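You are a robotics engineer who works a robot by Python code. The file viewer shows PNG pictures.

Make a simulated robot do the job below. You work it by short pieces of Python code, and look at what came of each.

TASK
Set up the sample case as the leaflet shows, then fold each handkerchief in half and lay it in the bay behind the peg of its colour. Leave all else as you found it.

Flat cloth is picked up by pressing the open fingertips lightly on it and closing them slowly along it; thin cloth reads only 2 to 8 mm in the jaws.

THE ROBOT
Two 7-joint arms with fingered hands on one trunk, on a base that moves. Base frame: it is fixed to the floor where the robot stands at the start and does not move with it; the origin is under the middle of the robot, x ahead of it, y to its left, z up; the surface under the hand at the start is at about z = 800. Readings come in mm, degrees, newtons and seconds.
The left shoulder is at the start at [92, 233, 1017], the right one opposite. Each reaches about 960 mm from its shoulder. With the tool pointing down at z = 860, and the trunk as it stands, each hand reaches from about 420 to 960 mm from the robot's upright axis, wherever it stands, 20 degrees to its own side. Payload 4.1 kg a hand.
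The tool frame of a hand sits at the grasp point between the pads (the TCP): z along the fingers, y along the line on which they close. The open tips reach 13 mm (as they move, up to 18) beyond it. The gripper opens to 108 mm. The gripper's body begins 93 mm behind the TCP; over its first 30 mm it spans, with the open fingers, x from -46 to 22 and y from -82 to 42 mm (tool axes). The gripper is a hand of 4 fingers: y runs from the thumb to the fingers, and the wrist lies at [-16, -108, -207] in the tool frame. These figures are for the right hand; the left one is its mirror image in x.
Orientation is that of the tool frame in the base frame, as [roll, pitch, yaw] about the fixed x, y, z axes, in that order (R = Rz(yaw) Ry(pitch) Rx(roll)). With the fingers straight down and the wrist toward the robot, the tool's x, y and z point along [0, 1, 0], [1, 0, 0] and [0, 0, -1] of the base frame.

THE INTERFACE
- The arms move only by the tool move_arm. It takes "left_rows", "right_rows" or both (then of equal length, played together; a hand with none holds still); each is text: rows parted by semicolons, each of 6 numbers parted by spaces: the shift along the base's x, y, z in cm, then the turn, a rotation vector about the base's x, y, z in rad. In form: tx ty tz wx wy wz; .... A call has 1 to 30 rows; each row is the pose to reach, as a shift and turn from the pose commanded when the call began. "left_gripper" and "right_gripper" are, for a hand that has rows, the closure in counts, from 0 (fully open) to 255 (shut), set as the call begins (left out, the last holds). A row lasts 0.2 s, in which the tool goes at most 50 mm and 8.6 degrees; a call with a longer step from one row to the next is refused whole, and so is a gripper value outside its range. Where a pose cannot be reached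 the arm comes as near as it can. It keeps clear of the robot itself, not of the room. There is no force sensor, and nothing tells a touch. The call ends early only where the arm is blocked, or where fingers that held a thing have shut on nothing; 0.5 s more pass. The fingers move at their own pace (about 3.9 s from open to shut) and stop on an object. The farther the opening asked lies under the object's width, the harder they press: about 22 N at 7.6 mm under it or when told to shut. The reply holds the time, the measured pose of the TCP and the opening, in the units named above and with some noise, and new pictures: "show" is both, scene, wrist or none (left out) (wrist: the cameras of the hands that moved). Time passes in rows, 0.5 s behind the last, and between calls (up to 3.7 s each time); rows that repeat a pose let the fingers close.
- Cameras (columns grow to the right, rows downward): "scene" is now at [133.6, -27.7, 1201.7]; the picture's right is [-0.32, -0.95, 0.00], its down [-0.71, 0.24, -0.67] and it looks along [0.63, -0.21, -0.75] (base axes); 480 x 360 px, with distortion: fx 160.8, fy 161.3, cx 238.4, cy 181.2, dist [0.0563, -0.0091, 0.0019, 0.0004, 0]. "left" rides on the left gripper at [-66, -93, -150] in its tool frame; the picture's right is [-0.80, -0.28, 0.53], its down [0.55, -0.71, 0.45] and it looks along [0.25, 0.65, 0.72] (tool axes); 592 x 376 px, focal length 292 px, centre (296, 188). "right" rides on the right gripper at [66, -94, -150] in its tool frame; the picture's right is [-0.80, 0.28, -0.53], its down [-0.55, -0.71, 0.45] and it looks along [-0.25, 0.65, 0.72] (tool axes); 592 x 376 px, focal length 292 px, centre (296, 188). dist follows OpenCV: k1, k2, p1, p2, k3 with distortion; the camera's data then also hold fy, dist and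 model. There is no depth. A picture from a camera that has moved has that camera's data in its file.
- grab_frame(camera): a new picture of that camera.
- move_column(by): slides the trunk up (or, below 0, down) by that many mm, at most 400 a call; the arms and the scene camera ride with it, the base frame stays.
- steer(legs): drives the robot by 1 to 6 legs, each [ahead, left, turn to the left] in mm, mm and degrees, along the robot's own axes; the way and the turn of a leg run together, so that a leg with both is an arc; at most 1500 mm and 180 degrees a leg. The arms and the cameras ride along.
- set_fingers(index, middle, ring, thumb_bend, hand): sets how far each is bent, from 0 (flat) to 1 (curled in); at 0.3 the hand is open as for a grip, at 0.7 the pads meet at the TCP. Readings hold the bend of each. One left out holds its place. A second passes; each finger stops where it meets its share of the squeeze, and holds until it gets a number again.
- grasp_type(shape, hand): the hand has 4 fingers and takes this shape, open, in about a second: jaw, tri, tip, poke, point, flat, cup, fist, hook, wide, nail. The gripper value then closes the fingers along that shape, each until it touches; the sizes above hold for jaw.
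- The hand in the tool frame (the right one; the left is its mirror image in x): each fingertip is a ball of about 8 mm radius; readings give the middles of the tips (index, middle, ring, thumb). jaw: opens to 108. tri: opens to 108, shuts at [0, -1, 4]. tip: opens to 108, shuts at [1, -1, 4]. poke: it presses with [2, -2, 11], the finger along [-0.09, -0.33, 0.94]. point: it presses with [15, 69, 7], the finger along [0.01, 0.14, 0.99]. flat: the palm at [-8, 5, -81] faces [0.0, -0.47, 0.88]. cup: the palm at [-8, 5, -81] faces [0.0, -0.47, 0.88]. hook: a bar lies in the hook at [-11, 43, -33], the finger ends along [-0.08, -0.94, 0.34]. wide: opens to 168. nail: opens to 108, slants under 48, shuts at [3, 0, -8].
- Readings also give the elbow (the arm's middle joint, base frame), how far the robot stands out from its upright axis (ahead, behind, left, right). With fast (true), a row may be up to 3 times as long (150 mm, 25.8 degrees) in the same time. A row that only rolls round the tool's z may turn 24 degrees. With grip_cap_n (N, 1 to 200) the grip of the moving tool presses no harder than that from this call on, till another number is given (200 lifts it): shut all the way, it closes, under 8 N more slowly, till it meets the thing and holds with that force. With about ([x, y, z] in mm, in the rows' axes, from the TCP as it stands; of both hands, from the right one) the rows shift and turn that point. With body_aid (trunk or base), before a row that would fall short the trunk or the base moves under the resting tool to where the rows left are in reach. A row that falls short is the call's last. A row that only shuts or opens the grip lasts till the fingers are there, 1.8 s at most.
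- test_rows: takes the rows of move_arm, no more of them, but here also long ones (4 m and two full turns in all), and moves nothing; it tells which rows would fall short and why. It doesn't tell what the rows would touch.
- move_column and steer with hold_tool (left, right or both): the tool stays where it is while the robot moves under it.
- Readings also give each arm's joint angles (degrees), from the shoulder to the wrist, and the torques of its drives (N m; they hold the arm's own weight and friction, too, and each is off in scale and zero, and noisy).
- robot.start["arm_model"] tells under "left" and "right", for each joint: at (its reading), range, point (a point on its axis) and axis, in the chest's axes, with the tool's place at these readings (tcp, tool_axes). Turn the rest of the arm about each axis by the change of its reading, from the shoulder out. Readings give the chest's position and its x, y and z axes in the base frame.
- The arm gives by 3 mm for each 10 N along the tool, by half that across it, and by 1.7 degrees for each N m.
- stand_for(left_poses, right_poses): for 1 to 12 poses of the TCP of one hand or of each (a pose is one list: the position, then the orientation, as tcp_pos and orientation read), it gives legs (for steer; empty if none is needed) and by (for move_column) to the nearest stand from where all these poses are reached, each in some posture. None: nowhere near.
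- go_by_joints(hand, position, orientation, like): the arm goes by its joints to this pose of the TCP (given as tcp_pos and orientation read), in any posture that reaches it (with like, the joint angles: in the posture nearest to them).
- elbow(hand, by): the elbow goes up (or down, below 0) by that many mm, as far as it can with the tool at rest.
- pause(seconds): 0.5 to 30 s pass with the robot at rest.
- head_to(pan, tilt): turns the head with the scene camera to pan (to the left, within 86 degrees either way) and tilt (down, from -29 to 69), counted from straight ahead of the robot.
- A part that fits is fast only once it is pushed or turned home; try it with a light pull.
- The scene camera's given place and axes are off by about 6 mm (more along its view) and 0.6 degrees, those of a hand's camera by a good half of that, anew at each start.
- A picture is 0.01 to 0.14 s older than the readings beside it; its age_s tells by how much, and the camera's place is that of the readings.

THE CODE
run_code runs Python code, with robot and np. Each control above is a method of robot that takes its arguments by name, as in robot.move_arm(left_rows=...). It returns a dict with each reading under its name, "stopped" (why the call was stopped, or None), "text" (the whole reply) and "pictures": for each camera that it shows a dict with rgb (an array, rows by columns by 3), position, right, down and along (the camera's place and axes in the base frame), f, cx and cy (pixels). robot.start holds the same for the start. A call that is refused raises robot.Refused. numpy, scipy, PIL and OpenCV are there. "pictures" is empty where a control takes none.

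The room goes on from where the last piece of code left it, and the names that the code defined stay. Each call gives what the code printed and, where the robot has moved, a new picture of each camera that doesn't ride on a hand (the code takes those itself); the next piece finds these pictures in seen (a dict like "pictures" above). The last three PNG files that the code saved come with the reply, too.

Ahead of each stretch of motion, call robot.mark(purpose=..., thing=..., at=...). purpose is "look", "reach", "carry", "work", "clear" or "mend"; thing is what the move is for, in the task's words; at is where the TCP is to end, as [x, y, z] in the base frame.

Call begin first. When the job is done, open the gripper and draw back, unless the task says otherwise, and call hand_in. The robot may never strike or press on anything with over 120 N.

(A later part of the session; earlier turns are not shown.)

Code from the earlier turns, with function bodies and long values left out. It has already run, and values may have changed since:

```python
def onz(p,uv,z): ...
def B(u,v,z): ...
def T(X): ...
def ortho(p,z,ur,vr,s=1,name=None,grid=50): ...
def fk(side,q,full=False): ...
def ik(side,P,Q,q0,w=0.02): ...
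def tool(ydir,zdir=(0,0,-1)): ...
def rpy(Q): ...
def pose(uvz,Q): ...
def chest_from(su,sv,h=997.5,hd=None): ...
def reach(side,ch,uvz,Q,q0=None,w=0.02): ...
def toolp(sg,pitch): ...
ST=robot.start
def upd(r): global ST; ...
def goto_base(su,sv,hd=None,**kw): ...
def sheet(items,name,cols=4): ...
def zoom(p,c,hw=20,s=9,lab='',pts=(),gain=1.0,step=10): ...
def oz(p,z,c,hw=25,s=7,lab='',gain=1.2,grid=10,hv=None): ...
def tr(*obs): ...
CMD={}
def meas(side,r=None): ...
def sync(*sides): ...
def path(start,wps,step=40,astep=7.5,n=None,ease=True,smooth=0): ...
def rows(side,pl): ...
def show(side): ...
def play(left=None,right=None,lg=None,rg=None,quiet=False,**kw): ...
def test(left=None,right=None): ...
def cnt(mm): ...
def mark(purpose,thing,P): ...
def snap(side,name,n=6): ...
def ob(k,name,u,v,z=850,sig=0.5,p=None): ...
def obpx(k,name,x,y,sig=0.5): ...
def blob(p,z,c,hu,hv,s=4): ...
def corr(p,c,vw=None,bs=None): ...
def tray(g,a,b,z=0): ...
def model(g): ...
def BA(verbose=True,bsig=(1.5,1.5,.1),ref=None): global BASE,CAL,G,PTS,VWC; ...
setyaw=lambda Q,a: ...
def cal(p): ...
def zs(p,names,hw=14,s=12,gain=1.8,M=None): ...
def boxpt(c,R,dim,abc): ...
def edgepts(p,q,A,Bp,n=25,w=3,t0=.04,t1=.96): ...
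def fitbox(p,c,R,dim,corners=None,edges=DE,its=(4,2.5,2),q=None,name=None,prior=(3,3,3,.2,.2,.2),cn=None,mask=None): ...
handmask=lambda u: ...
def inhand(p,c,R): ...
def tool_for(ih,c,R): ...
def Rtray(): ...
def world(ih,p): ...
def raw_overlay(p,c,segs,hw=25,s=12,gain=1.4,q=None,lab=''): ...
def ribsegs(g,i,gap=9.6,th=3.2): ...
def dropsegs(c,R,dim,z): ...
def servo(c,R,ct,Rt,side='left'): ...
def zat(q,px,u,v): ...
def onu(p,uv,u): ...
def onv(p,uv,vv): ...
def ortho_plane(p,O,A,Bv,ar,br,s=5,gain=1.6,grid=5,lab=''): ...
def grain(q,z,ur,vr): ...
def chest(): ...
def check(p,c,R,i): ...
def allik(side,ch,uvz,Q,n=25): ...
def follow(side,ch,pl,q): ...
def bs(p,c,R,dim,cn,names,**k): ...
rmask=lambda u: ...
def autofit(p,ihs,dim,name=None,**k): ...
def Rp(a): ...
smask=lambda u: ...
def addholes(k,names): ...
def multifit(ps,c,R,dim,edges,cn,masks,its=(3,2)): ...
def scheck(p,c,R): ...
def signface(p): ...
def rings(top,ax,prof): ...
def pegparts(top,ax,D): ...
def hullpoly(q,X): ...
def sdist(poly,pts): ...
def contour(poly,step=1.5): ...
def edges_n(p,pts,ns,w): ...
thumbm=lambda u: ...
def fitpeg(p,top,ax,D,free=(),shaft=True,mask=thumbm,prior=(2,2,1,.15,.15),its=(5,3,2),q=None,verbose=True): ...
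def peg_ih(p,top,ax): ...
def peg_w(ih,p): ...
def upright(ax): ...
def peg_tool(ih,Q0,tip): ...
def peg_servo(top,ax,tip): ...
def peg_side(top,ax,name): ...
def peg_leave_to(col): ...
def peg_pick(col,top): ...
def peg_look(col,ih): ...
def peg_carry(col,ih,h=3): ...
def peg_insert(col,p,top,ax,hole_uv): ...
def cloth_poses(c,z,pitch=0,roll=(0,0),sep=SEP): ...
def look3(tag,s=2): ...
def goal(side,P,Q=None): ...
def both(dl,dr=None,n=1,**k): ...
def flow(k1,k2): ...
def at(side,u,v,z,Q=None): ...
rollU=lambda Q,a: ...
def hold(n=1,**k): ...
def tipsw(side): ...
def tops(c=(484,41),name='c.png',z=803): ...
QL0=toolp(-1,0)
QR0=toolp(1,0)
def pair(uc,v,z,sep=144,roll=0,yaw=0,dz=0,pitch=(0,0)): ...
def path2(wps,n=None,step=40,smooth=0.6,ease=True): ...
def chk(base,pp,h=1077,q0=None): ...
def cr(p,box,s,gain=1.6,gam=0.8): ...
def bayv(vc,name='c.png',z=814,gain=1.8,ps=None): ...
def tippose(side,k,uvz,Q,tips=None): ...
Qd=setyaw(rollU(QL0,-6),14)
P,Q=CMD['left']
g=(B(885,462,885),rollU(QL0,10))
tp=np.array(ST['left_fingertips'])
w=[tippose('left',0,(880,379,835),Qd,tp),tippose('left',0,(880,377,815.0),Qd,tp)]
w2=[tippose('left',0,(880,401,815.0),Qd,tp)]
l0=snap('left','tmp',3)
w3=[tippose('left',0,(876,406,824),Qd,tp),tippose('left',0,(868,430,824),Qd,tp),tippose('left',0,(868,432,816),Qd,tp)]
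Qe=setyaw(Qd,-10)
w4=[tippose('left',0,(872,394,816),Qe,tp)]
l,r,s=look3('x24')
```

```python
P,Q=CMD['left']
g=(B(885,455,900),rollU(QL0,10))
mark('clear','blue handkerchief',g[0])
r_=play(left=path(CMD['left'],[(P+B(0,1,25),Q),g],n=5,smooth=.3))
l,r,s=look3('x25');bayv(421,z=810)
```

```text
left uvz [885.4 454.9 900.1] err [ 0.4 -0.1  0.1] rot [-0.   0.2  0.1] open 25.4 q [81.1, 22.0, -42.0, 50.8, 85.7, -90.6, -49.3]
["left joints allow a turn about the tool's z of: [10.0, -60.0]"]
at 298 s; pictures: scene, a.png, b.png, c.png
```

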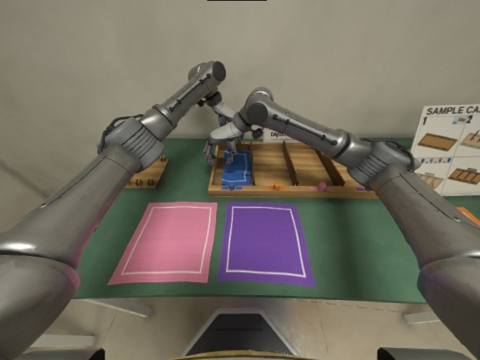

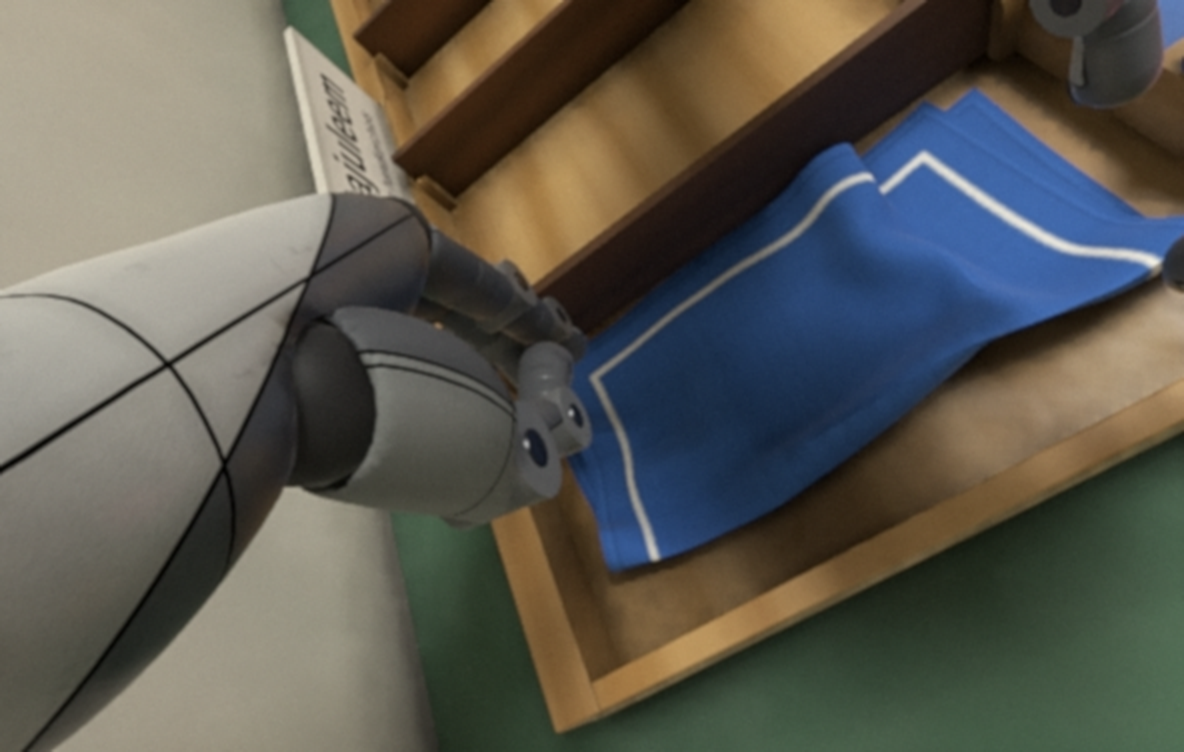

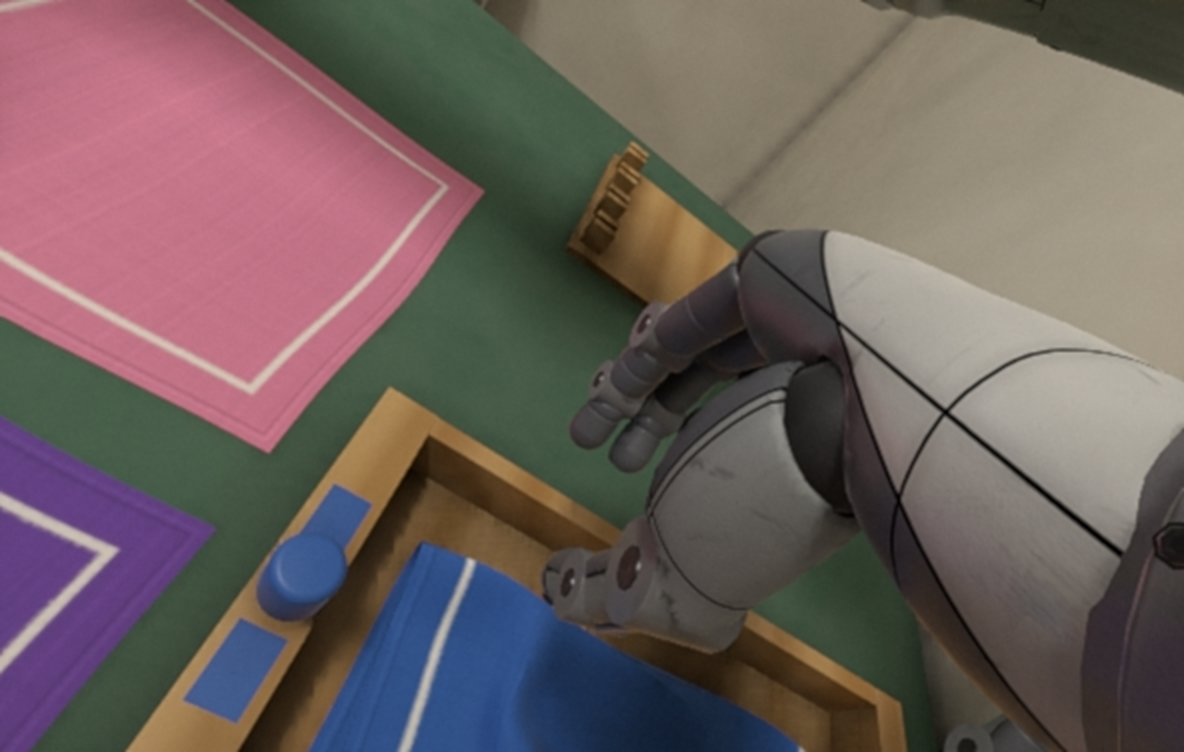

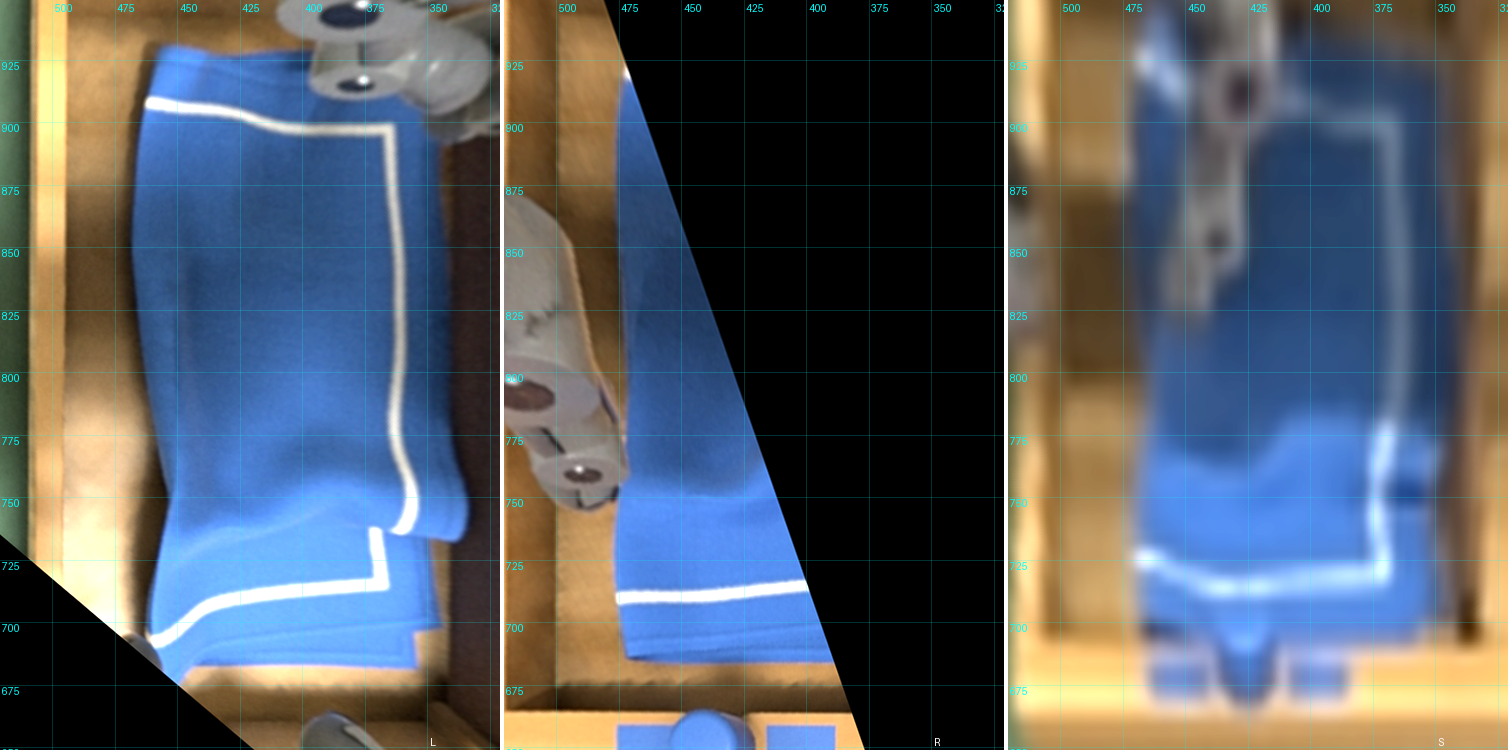

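```python
mark('reach','purple handkerchief',B(410,322,814))
r_=goto_base(-28,388); sync()
show('left');show('right')
l,r,s=look3('p0')
sheet([oz(cal(p),802,(484,322),hw=150,s=2.4,lab=n,grid=50) for p,n in((l,'L'),(r,'R'),(s,'S'))]+[oz(cal(s),810,(799,421),hw=150,hv=100,s=2.4,lab='S',gain=1.8,grid=25)],'c.png',2)
```

```text
base [-30.  392.7] -21.1
left uvz [747.1 445.  899.7] err [0. 0. 0.] rot [0. 0. 0.] open 24.8 q [81.0, 22.0, -41.9, 50.9, 85.6, -90.5, -49.2]
right uvz [574.  457.1 909.7] err [0. 0. 0.] rot [0. 0. 0.] open 35.6 q [70.8, 33.8, -50.4, 103.2, 89.3, -67.8, -12.1]
at 300 s; pictures: scene, a.png, b.png, c.png
```

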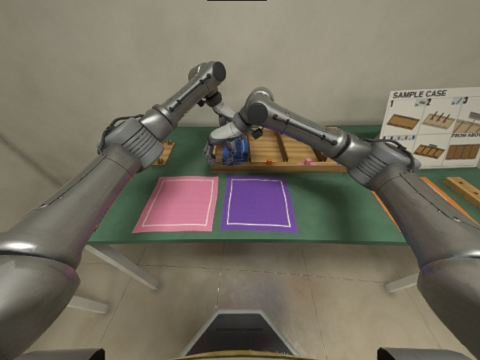

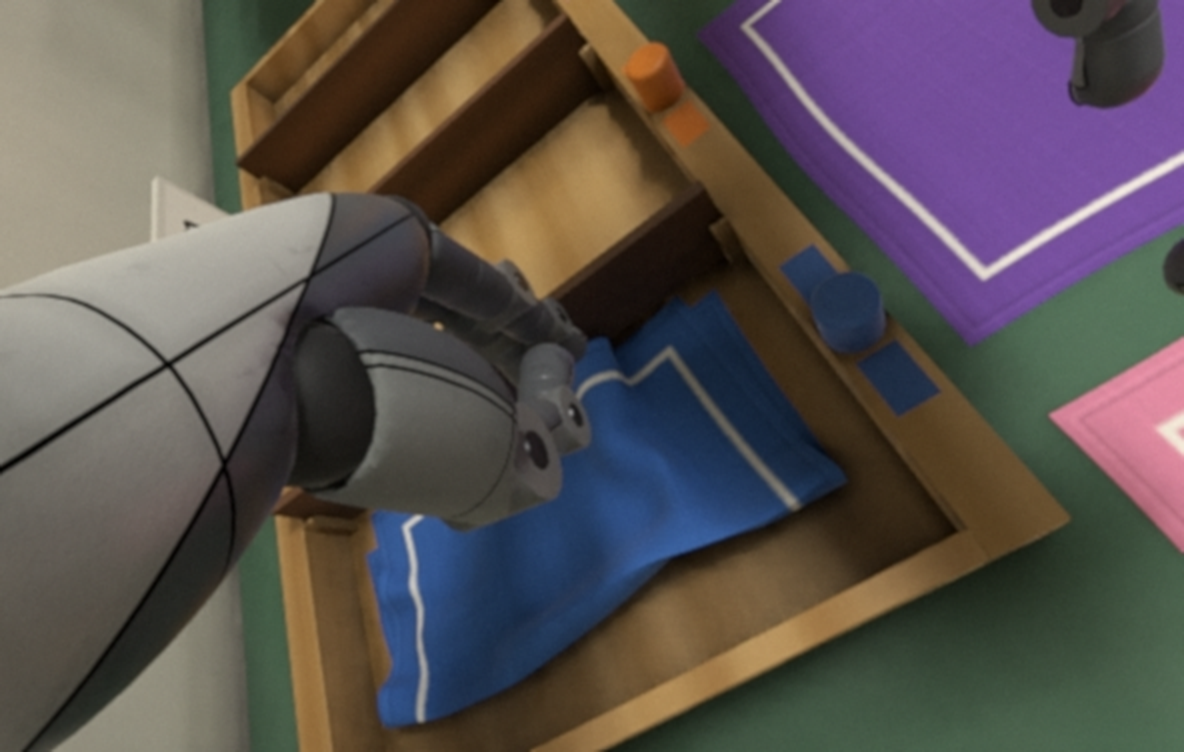

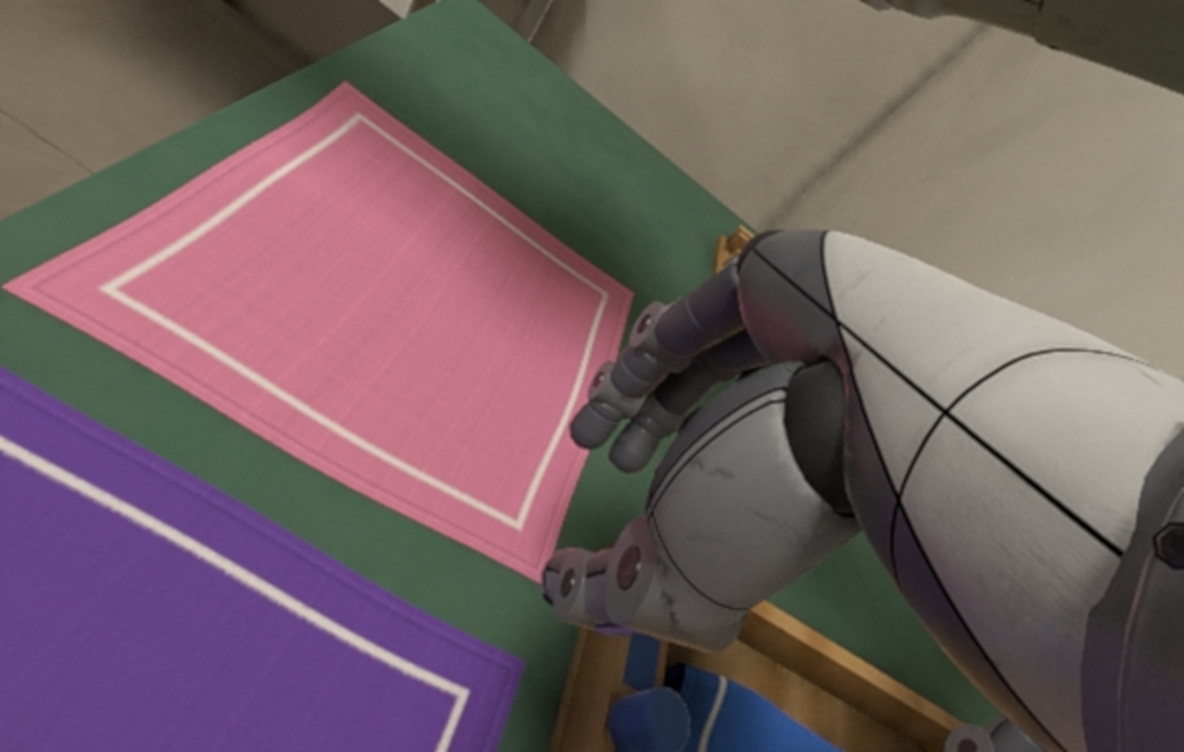

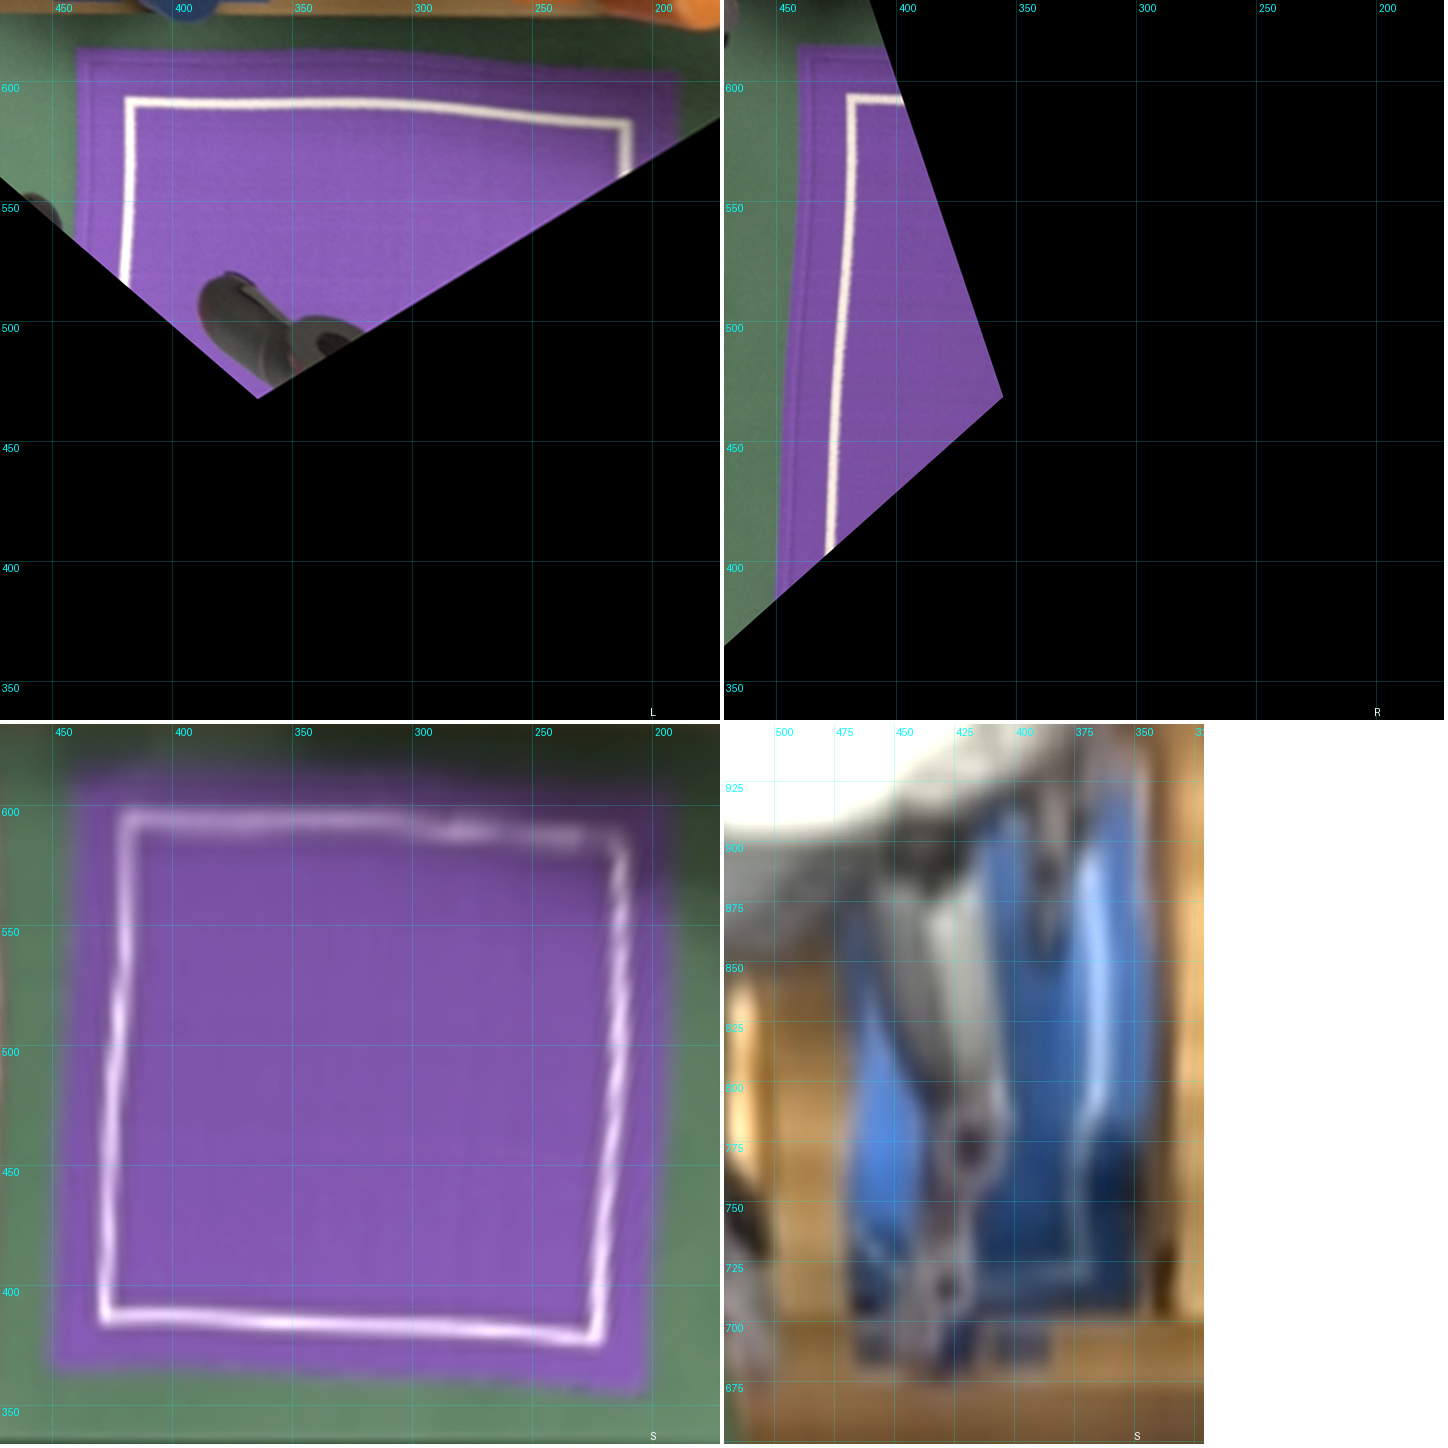

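```python
print('blue lower far corner',T(onz(cal(l),(370/2,552/2),809)))
oz(cal(l),809,(860,410),hw=90,hv=90,s=4,lab='L',gain=1.6,grid=25).save('d.png')
RL=(-1.0,1.0)
def pinch_pair(uc,v,z,yaw,sep=150): return pair(uc,v,z,sep=sep,yaw=yaw,roll=RL)
g=pinch_pair(486,319.7,818,-3.3)
mid=pair(520,350,895,sep=155,yaw=-3,roll=(2,2))
mid2=pinch_pair(488,322,850,-3.3)
a,b=path2([mid,mid2,g],step=36)
test(a,b)
mark('reach','purple handkerchief',g[1][0])
r_=play(left=a,right=b,lg=cnt(84),rg=cnt(84))
print(ST['left_shape'],ST['left_fingertips'],ST['right_fingertips']);print(tipsw('left'),tipsw('right'))
l,r,s=look3('p1');tops((486,320),z=802)
```

```text
blue lower far corner [928.5 365.8 809. ]
every row is in reach
left fingertips at the last pose, as now bent (base frame): [[603.0, 44.0, 816.0], [620.0, 36.0, 816.0], [633.0, 19.0, 822.0], [616.0, 72.0, 841.0]]
right fingertips at the last pose, as now bent (base frame): [[502.0, 181.0, 813.0], [518.0, 175.0, 815.0], [535.0, 168.0, 819.0], [490.0, 131.0, 815.0]]
left uvz [560.4 315.8 819.3] err [-0.4  0.4  1.3] rot [ 0.2 -0.1  0.2] open 82.2 q [57.8, 22.7, -44.0, 100.9, 75.8, -79.4, -19.0]
right uvz [410.  323.1 818.6] err [-1.1 -0.9  0.6] rot [ 0.1  0.1 -0.1] open 81.2 q [48.8, 54.9, -51.7, 140.6, 75.0, -64.7, 1.7]
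["left joints allow a turn about the tool's z of: [160.0, -80.0]", "right joints allow a turn about the tool's z of: [10.0, -90.0]"]
jaw [[-7.0, 48.8, 5.2], [8.8, 48.6, 3.7], [27.5, 50.1, 0.0], [6.7, -49.8, 2.2]] [[8.4, 50.1, 4.5], [-9.8, 48.4, 3.9], [-28.0, 50.2, 1.0], [-5.7, -48.3, 1.4]]
[[550.8 267.4 814.8]
 [566.6 266.8 816.3]
 [585.2 264.3 820. ]
 [569.8 365.2 816.4]] [[404.6 373.7 815.1]
 [422.7 370.9 815.6]
 [441.  371.6 818.5]
 [412.9 274.6 816.3]]
at 303 s; pictures: scene, a.png, b.png, c.png
```

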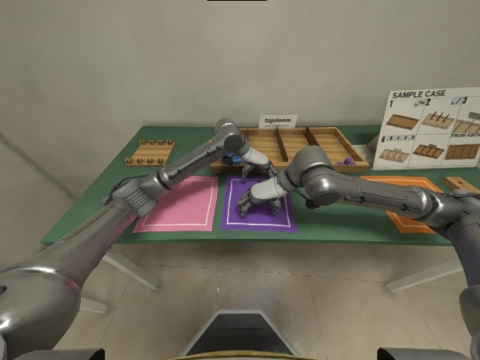

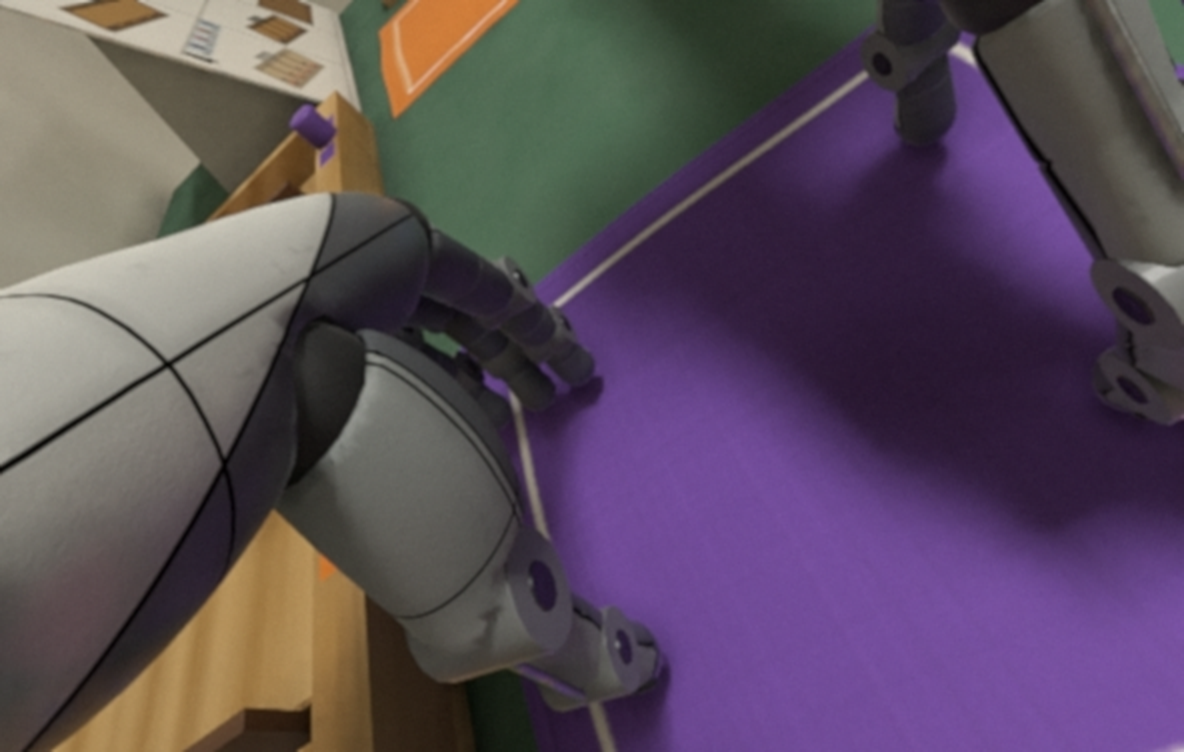

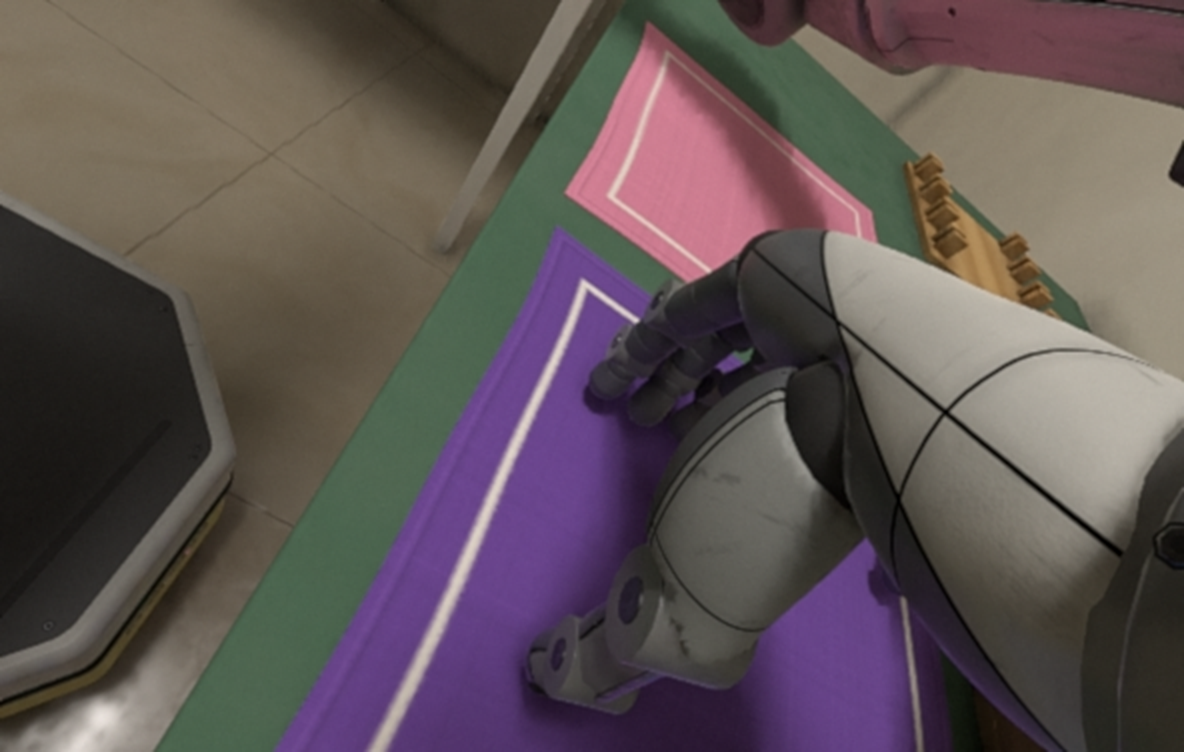

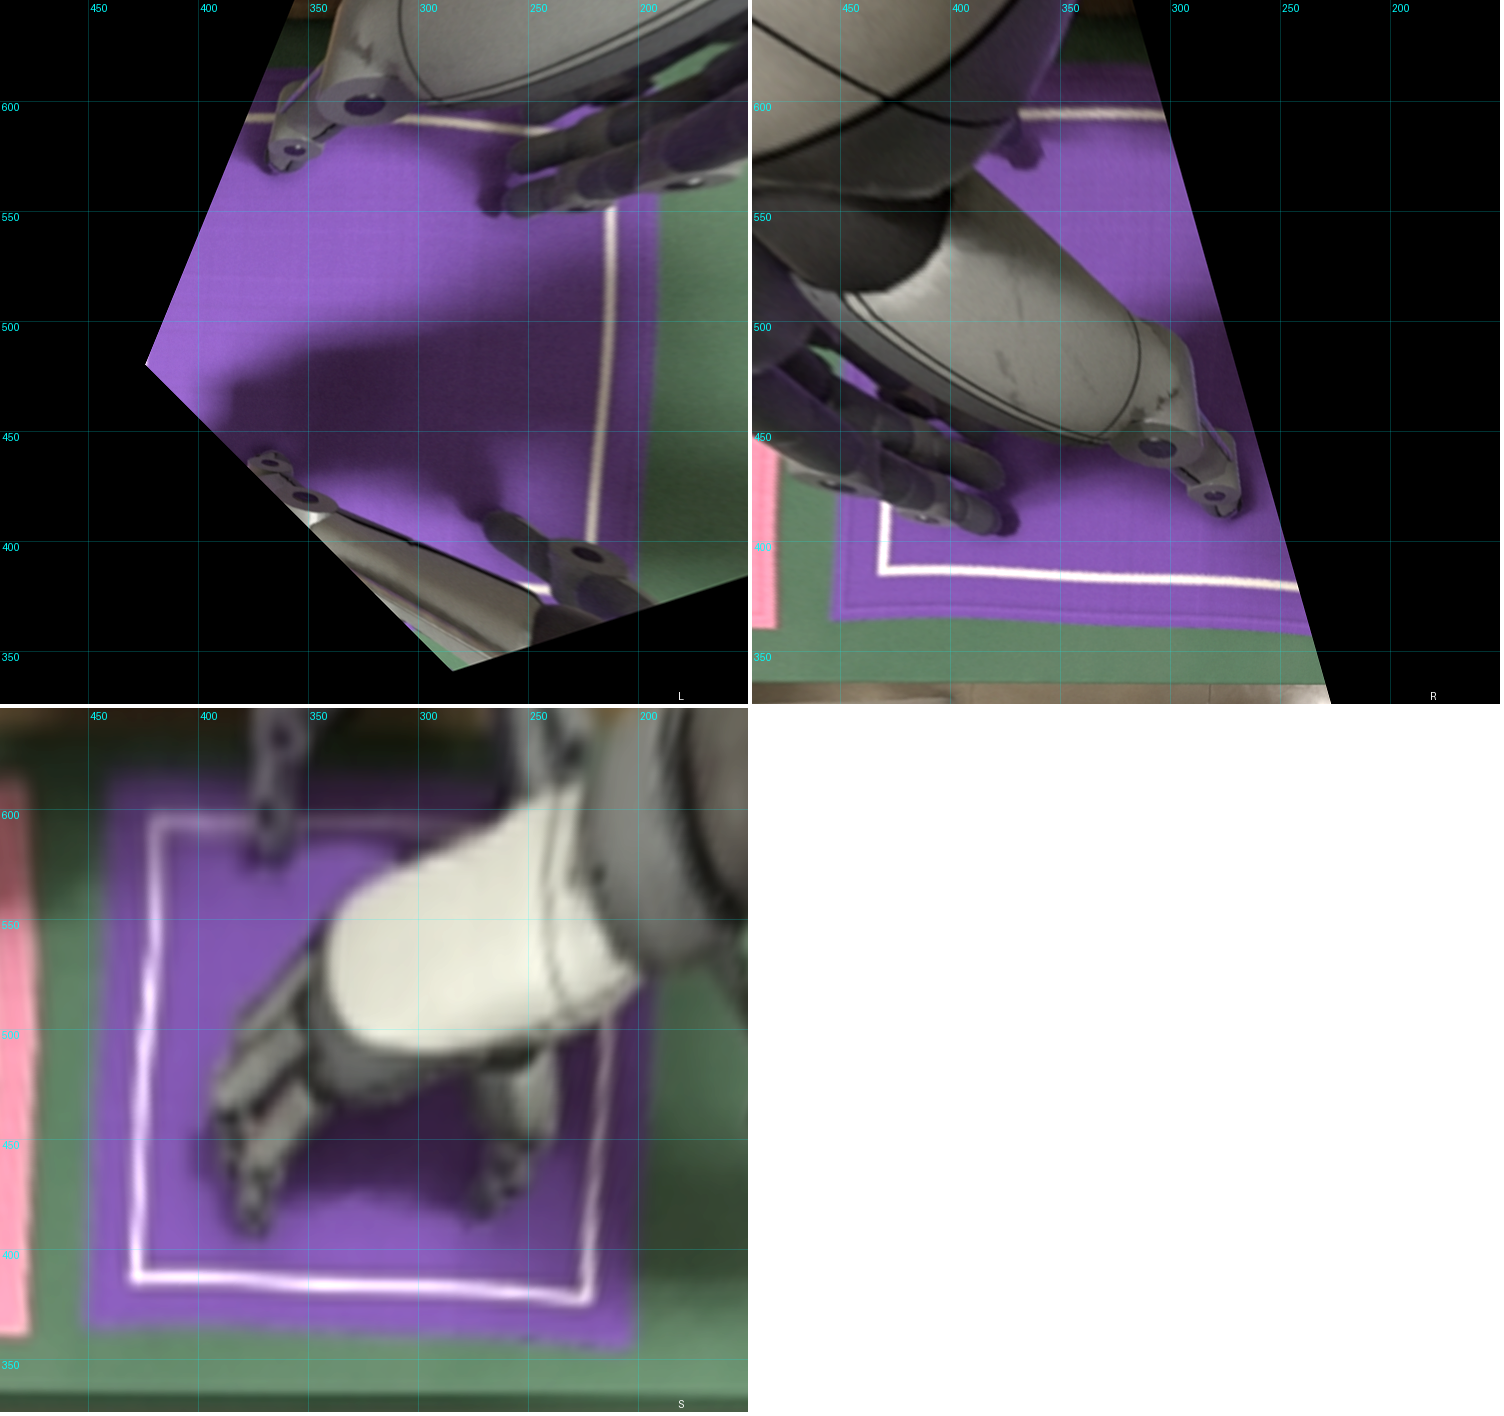

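```python
mark('reach','purple handkerchief',CMD['right'][0]+B(0,0,-7))
r_=both((0,0,-7),(0,1,-7),n=2)
print(tipsw('left'),tipsw('right'))
r_=hold(2,lg=cnt(56),rg=cnt(56))
print(tipsw('left'),tipsw('right'))
l,r,s=look3('p2');tops((486,320),z=802)
```

```text
left uvz [560.1 315.6 812.3] err [-0.8  0.2  1.3] rot [ 0.1 -0.1  0.2] open 82.2 q [57.2, 22.6, -44.4, 100.6, 75.3, -78.9, -19.5]
right uvz [410.4 324.6 812.5] err [-0.7 -0.4  1.5] rot [-0.   0.  -0.2] open 81.2 q [48.3, 54.3, -52.3, 140.2, 73.9, -64.6, 1.5]
["left joints allow a turn about the tool's z of: [160.0, -80.0]", "right joints allow a turn about the tool's z of: [10.0, -90.0]"]
[[550.5 267.2 807.9]
 [567.5 266.4 808.6]
 [584.9 264.1 813.1]
 [569.5 364.9 809.3]] [[405.1 375.2 808.9]
 [423.2 372.4 809.4]
 [441.4 373.1 812.4]
 [413.2 276.1 810.3]]
STOPPED stopped in row 2 (left hand): the held thing left the tool; the commanded pose is now the measured one
left uvz [560.1 315.3 813. ] err [-0.8 -0.1  2. ] rot [ 0.2 -0.1  0.2] open 48.0 q [57.3, 22.6, -44.4, 100.6, 75.4, -79.0, -19.4]
right uvz [410.5 324.7 811.8] err [-0.6 -0.3  0.8] rot [-0.   0.  -0.1] open 41.2 q [48.3, 54.3, -52.4, 140.1, 73.9, -64.6, 1.5]
["left joints allow a turn about the tool's z of: [160.0, -70.0]", "right joints allow a turn about the tool's z of: [10.0, -90.0]", 'stopped in row 2 (left hand): the held thing left the tool; the commanded pose is now the measured one']
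[[550.4 281.7 809. ]
 [569.6 280.1 809. ]
 [585.  278.5 813.8]
 [565.1 345.8 809.7]] [[404.1 347.6 810. ]
 [422.4 352.6 808.9]
 [439.  353.  811.3]
 [410.1 305.6 810.3]]
at 306 s; pictures: scene, a.png, b.png, c.png
```

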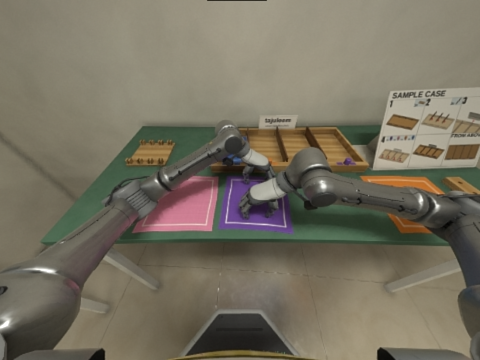

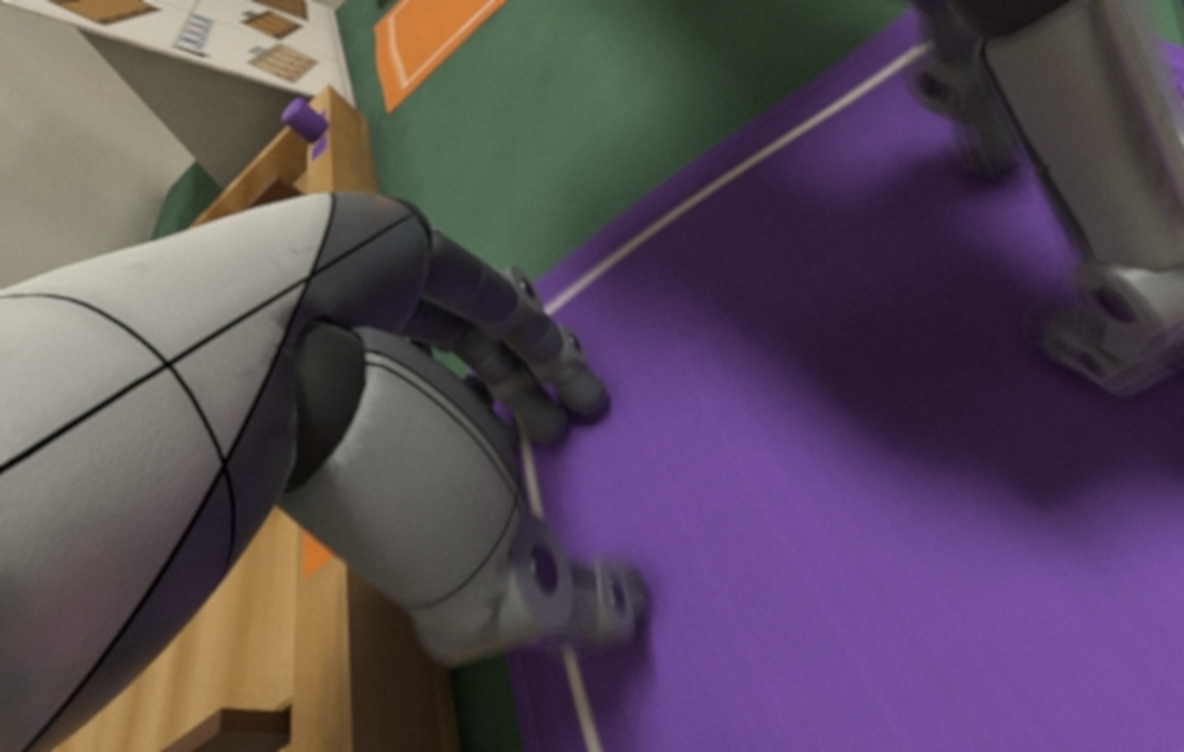

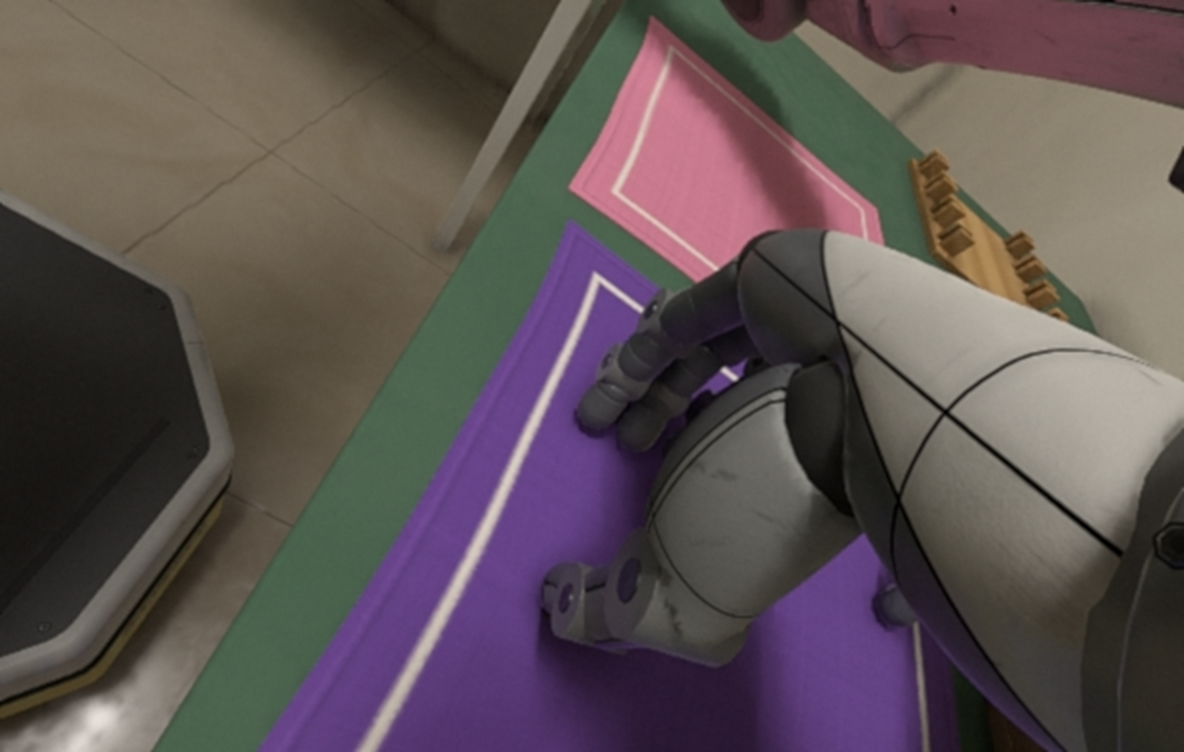

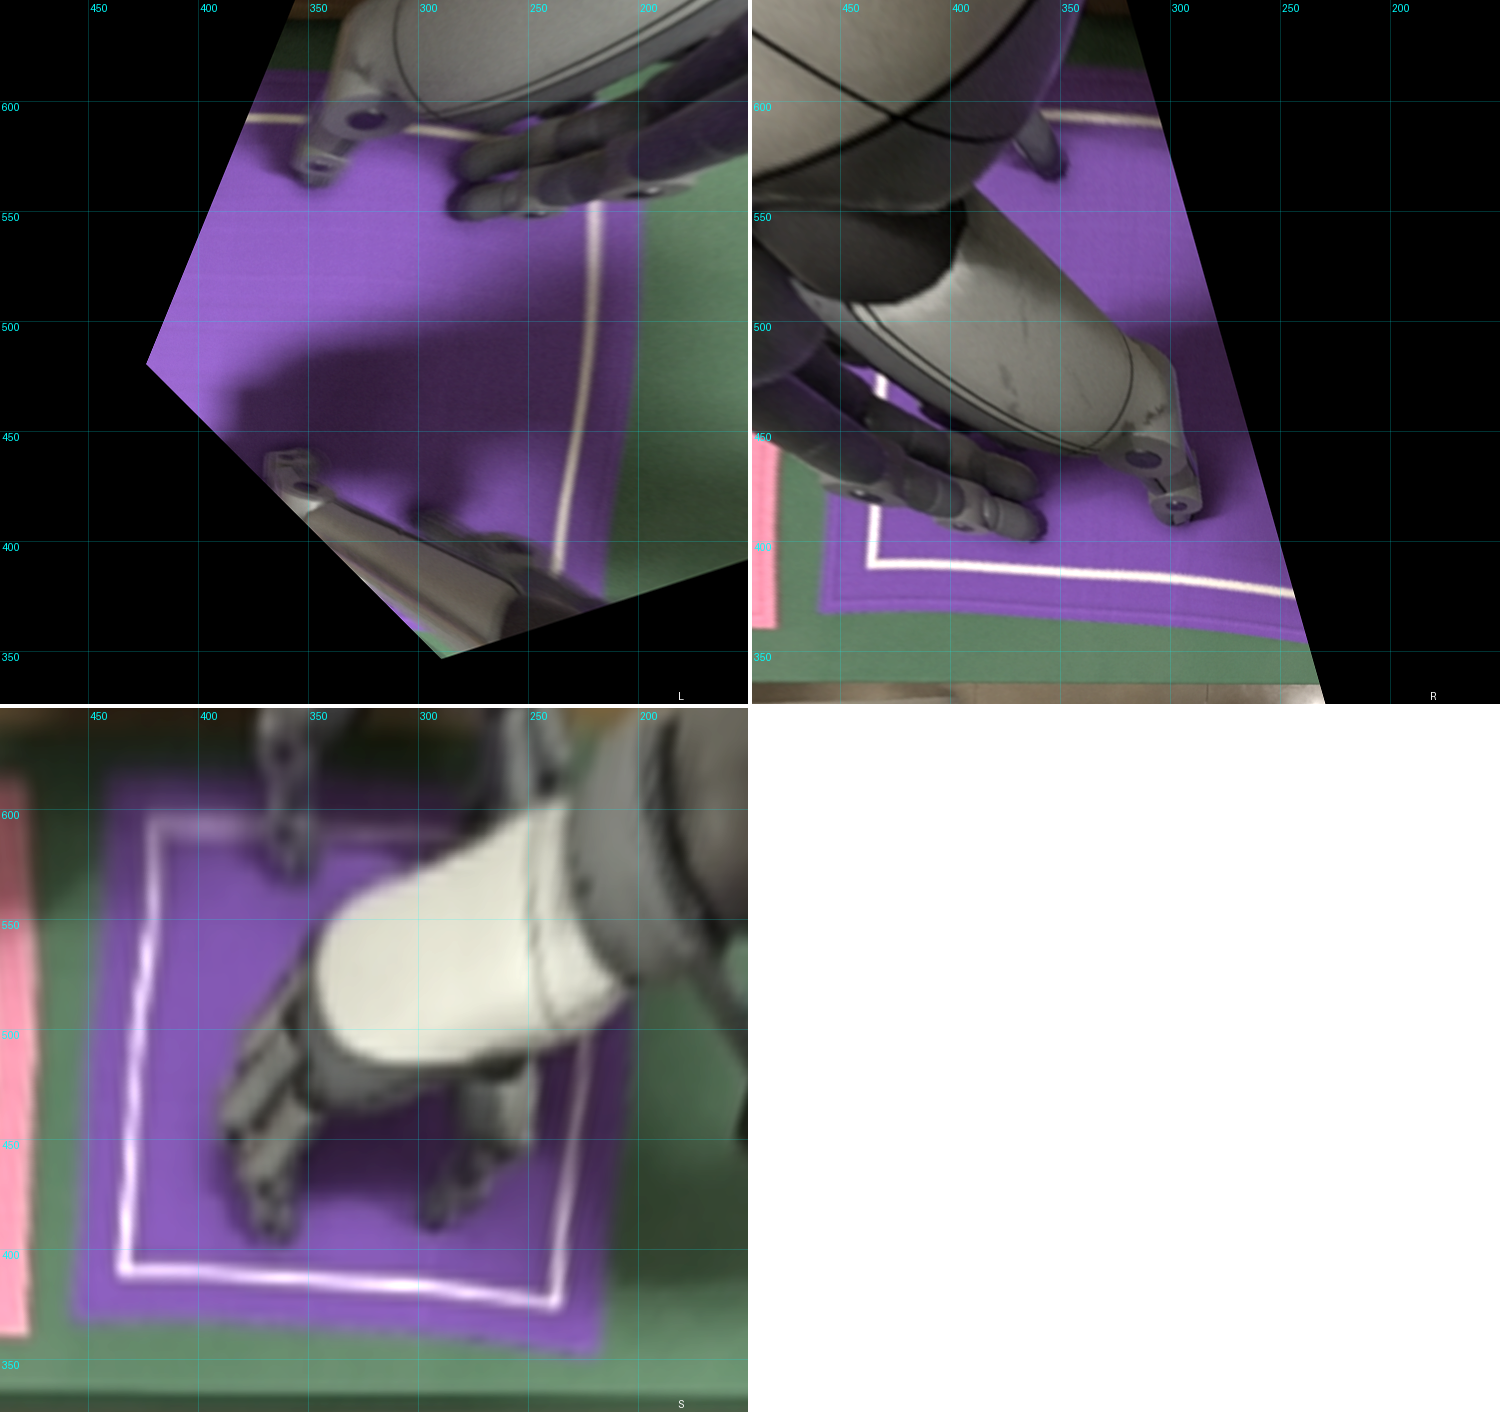

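```python
sync()
RL=(0.3,-0.3)
def ppair(far,near,zl,zr,roll=None):
    roll=RL if roll is None else roll
    yaw=np.degrees(np.arctan2(far[1]-near[1],far[0]-near[0]))
    return (B(*far,zl),setyaw(rollU(QL0,roll[0]),yaw)),(B(*near,zr),setyaw(rollU(QR0,roll[1]),yaw))
up=tuple((CMD[s_][0]+B(0,0,4),CMD[s_][1]) for s_ in('left','right'))
mark('mend','purple handkerchief',B(411,334,811))
r_=play(left=[up[0]],right=[up[1]])
a,b=path2([ppair((561,320),(411,334.5),816,816)],n=3)
r_=play(left=a,right=b,lg=cnt(80),rg=cnt(80))
l,r,s=look3('p3');tops((486,320),z=802)
print(tipsw('left'),tipsw('right'))
```

```text
left uvz [560.2 315.4 817.1] err [0.1 0.1 0.1] rot [0. 0. 0.] open 56.7 q [57.6, 22.7, -44.2, 100.8, 75.6, -79.2, -19.1]
right uvz [410.3 324.8 815.4] err [-0.2  0.2 -0.4] rot [ 0.1  0.1 -0. ] open 59.2 q [48.6, 54.4, -52.1, 140.3, 74.4, -64.7, 1.7]
["left joints allow a turn about the tool's z of: [160.0, -70.0]", "right joints allow a turn about the tool's z of: [10.0, -90.0]"]
left uvz [561.1 320.5 815.9] err [ 0.1  0.5 -0.1] rot [0.1 0.1 0.1] open 80.9 q [58.5, 22.8, -44.4, 99.6, 77.5, -80.5, -21.6]
right uvz [410.8 334.9 815.8] err [-0.2  0.4 -0.2] rot [-0.2  0.2  0.1] open 79.0 q [50.0, 52.2, -53.4, 140.3, 71.6, -67.1, 6.3]
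["left joints allow a turn about the tool's z of: [160.0, -70.0]", "right joints allow a turn about the tool's z of: [10.0, -80.0]"]
[[548.  274.3 810.6]
 [566.7 270.9 811.4]
 [585.2 269.2 816.1]
 [570.8 368.1 813.4]] [[406.1 382.4 812.1]
 [424.2 382.2 811.4]
 [443.1 379.9 814.6]
 [411.9 286.9 813.2]]
at 307 s; pictures: scene, a.png, b.png, c.png
```

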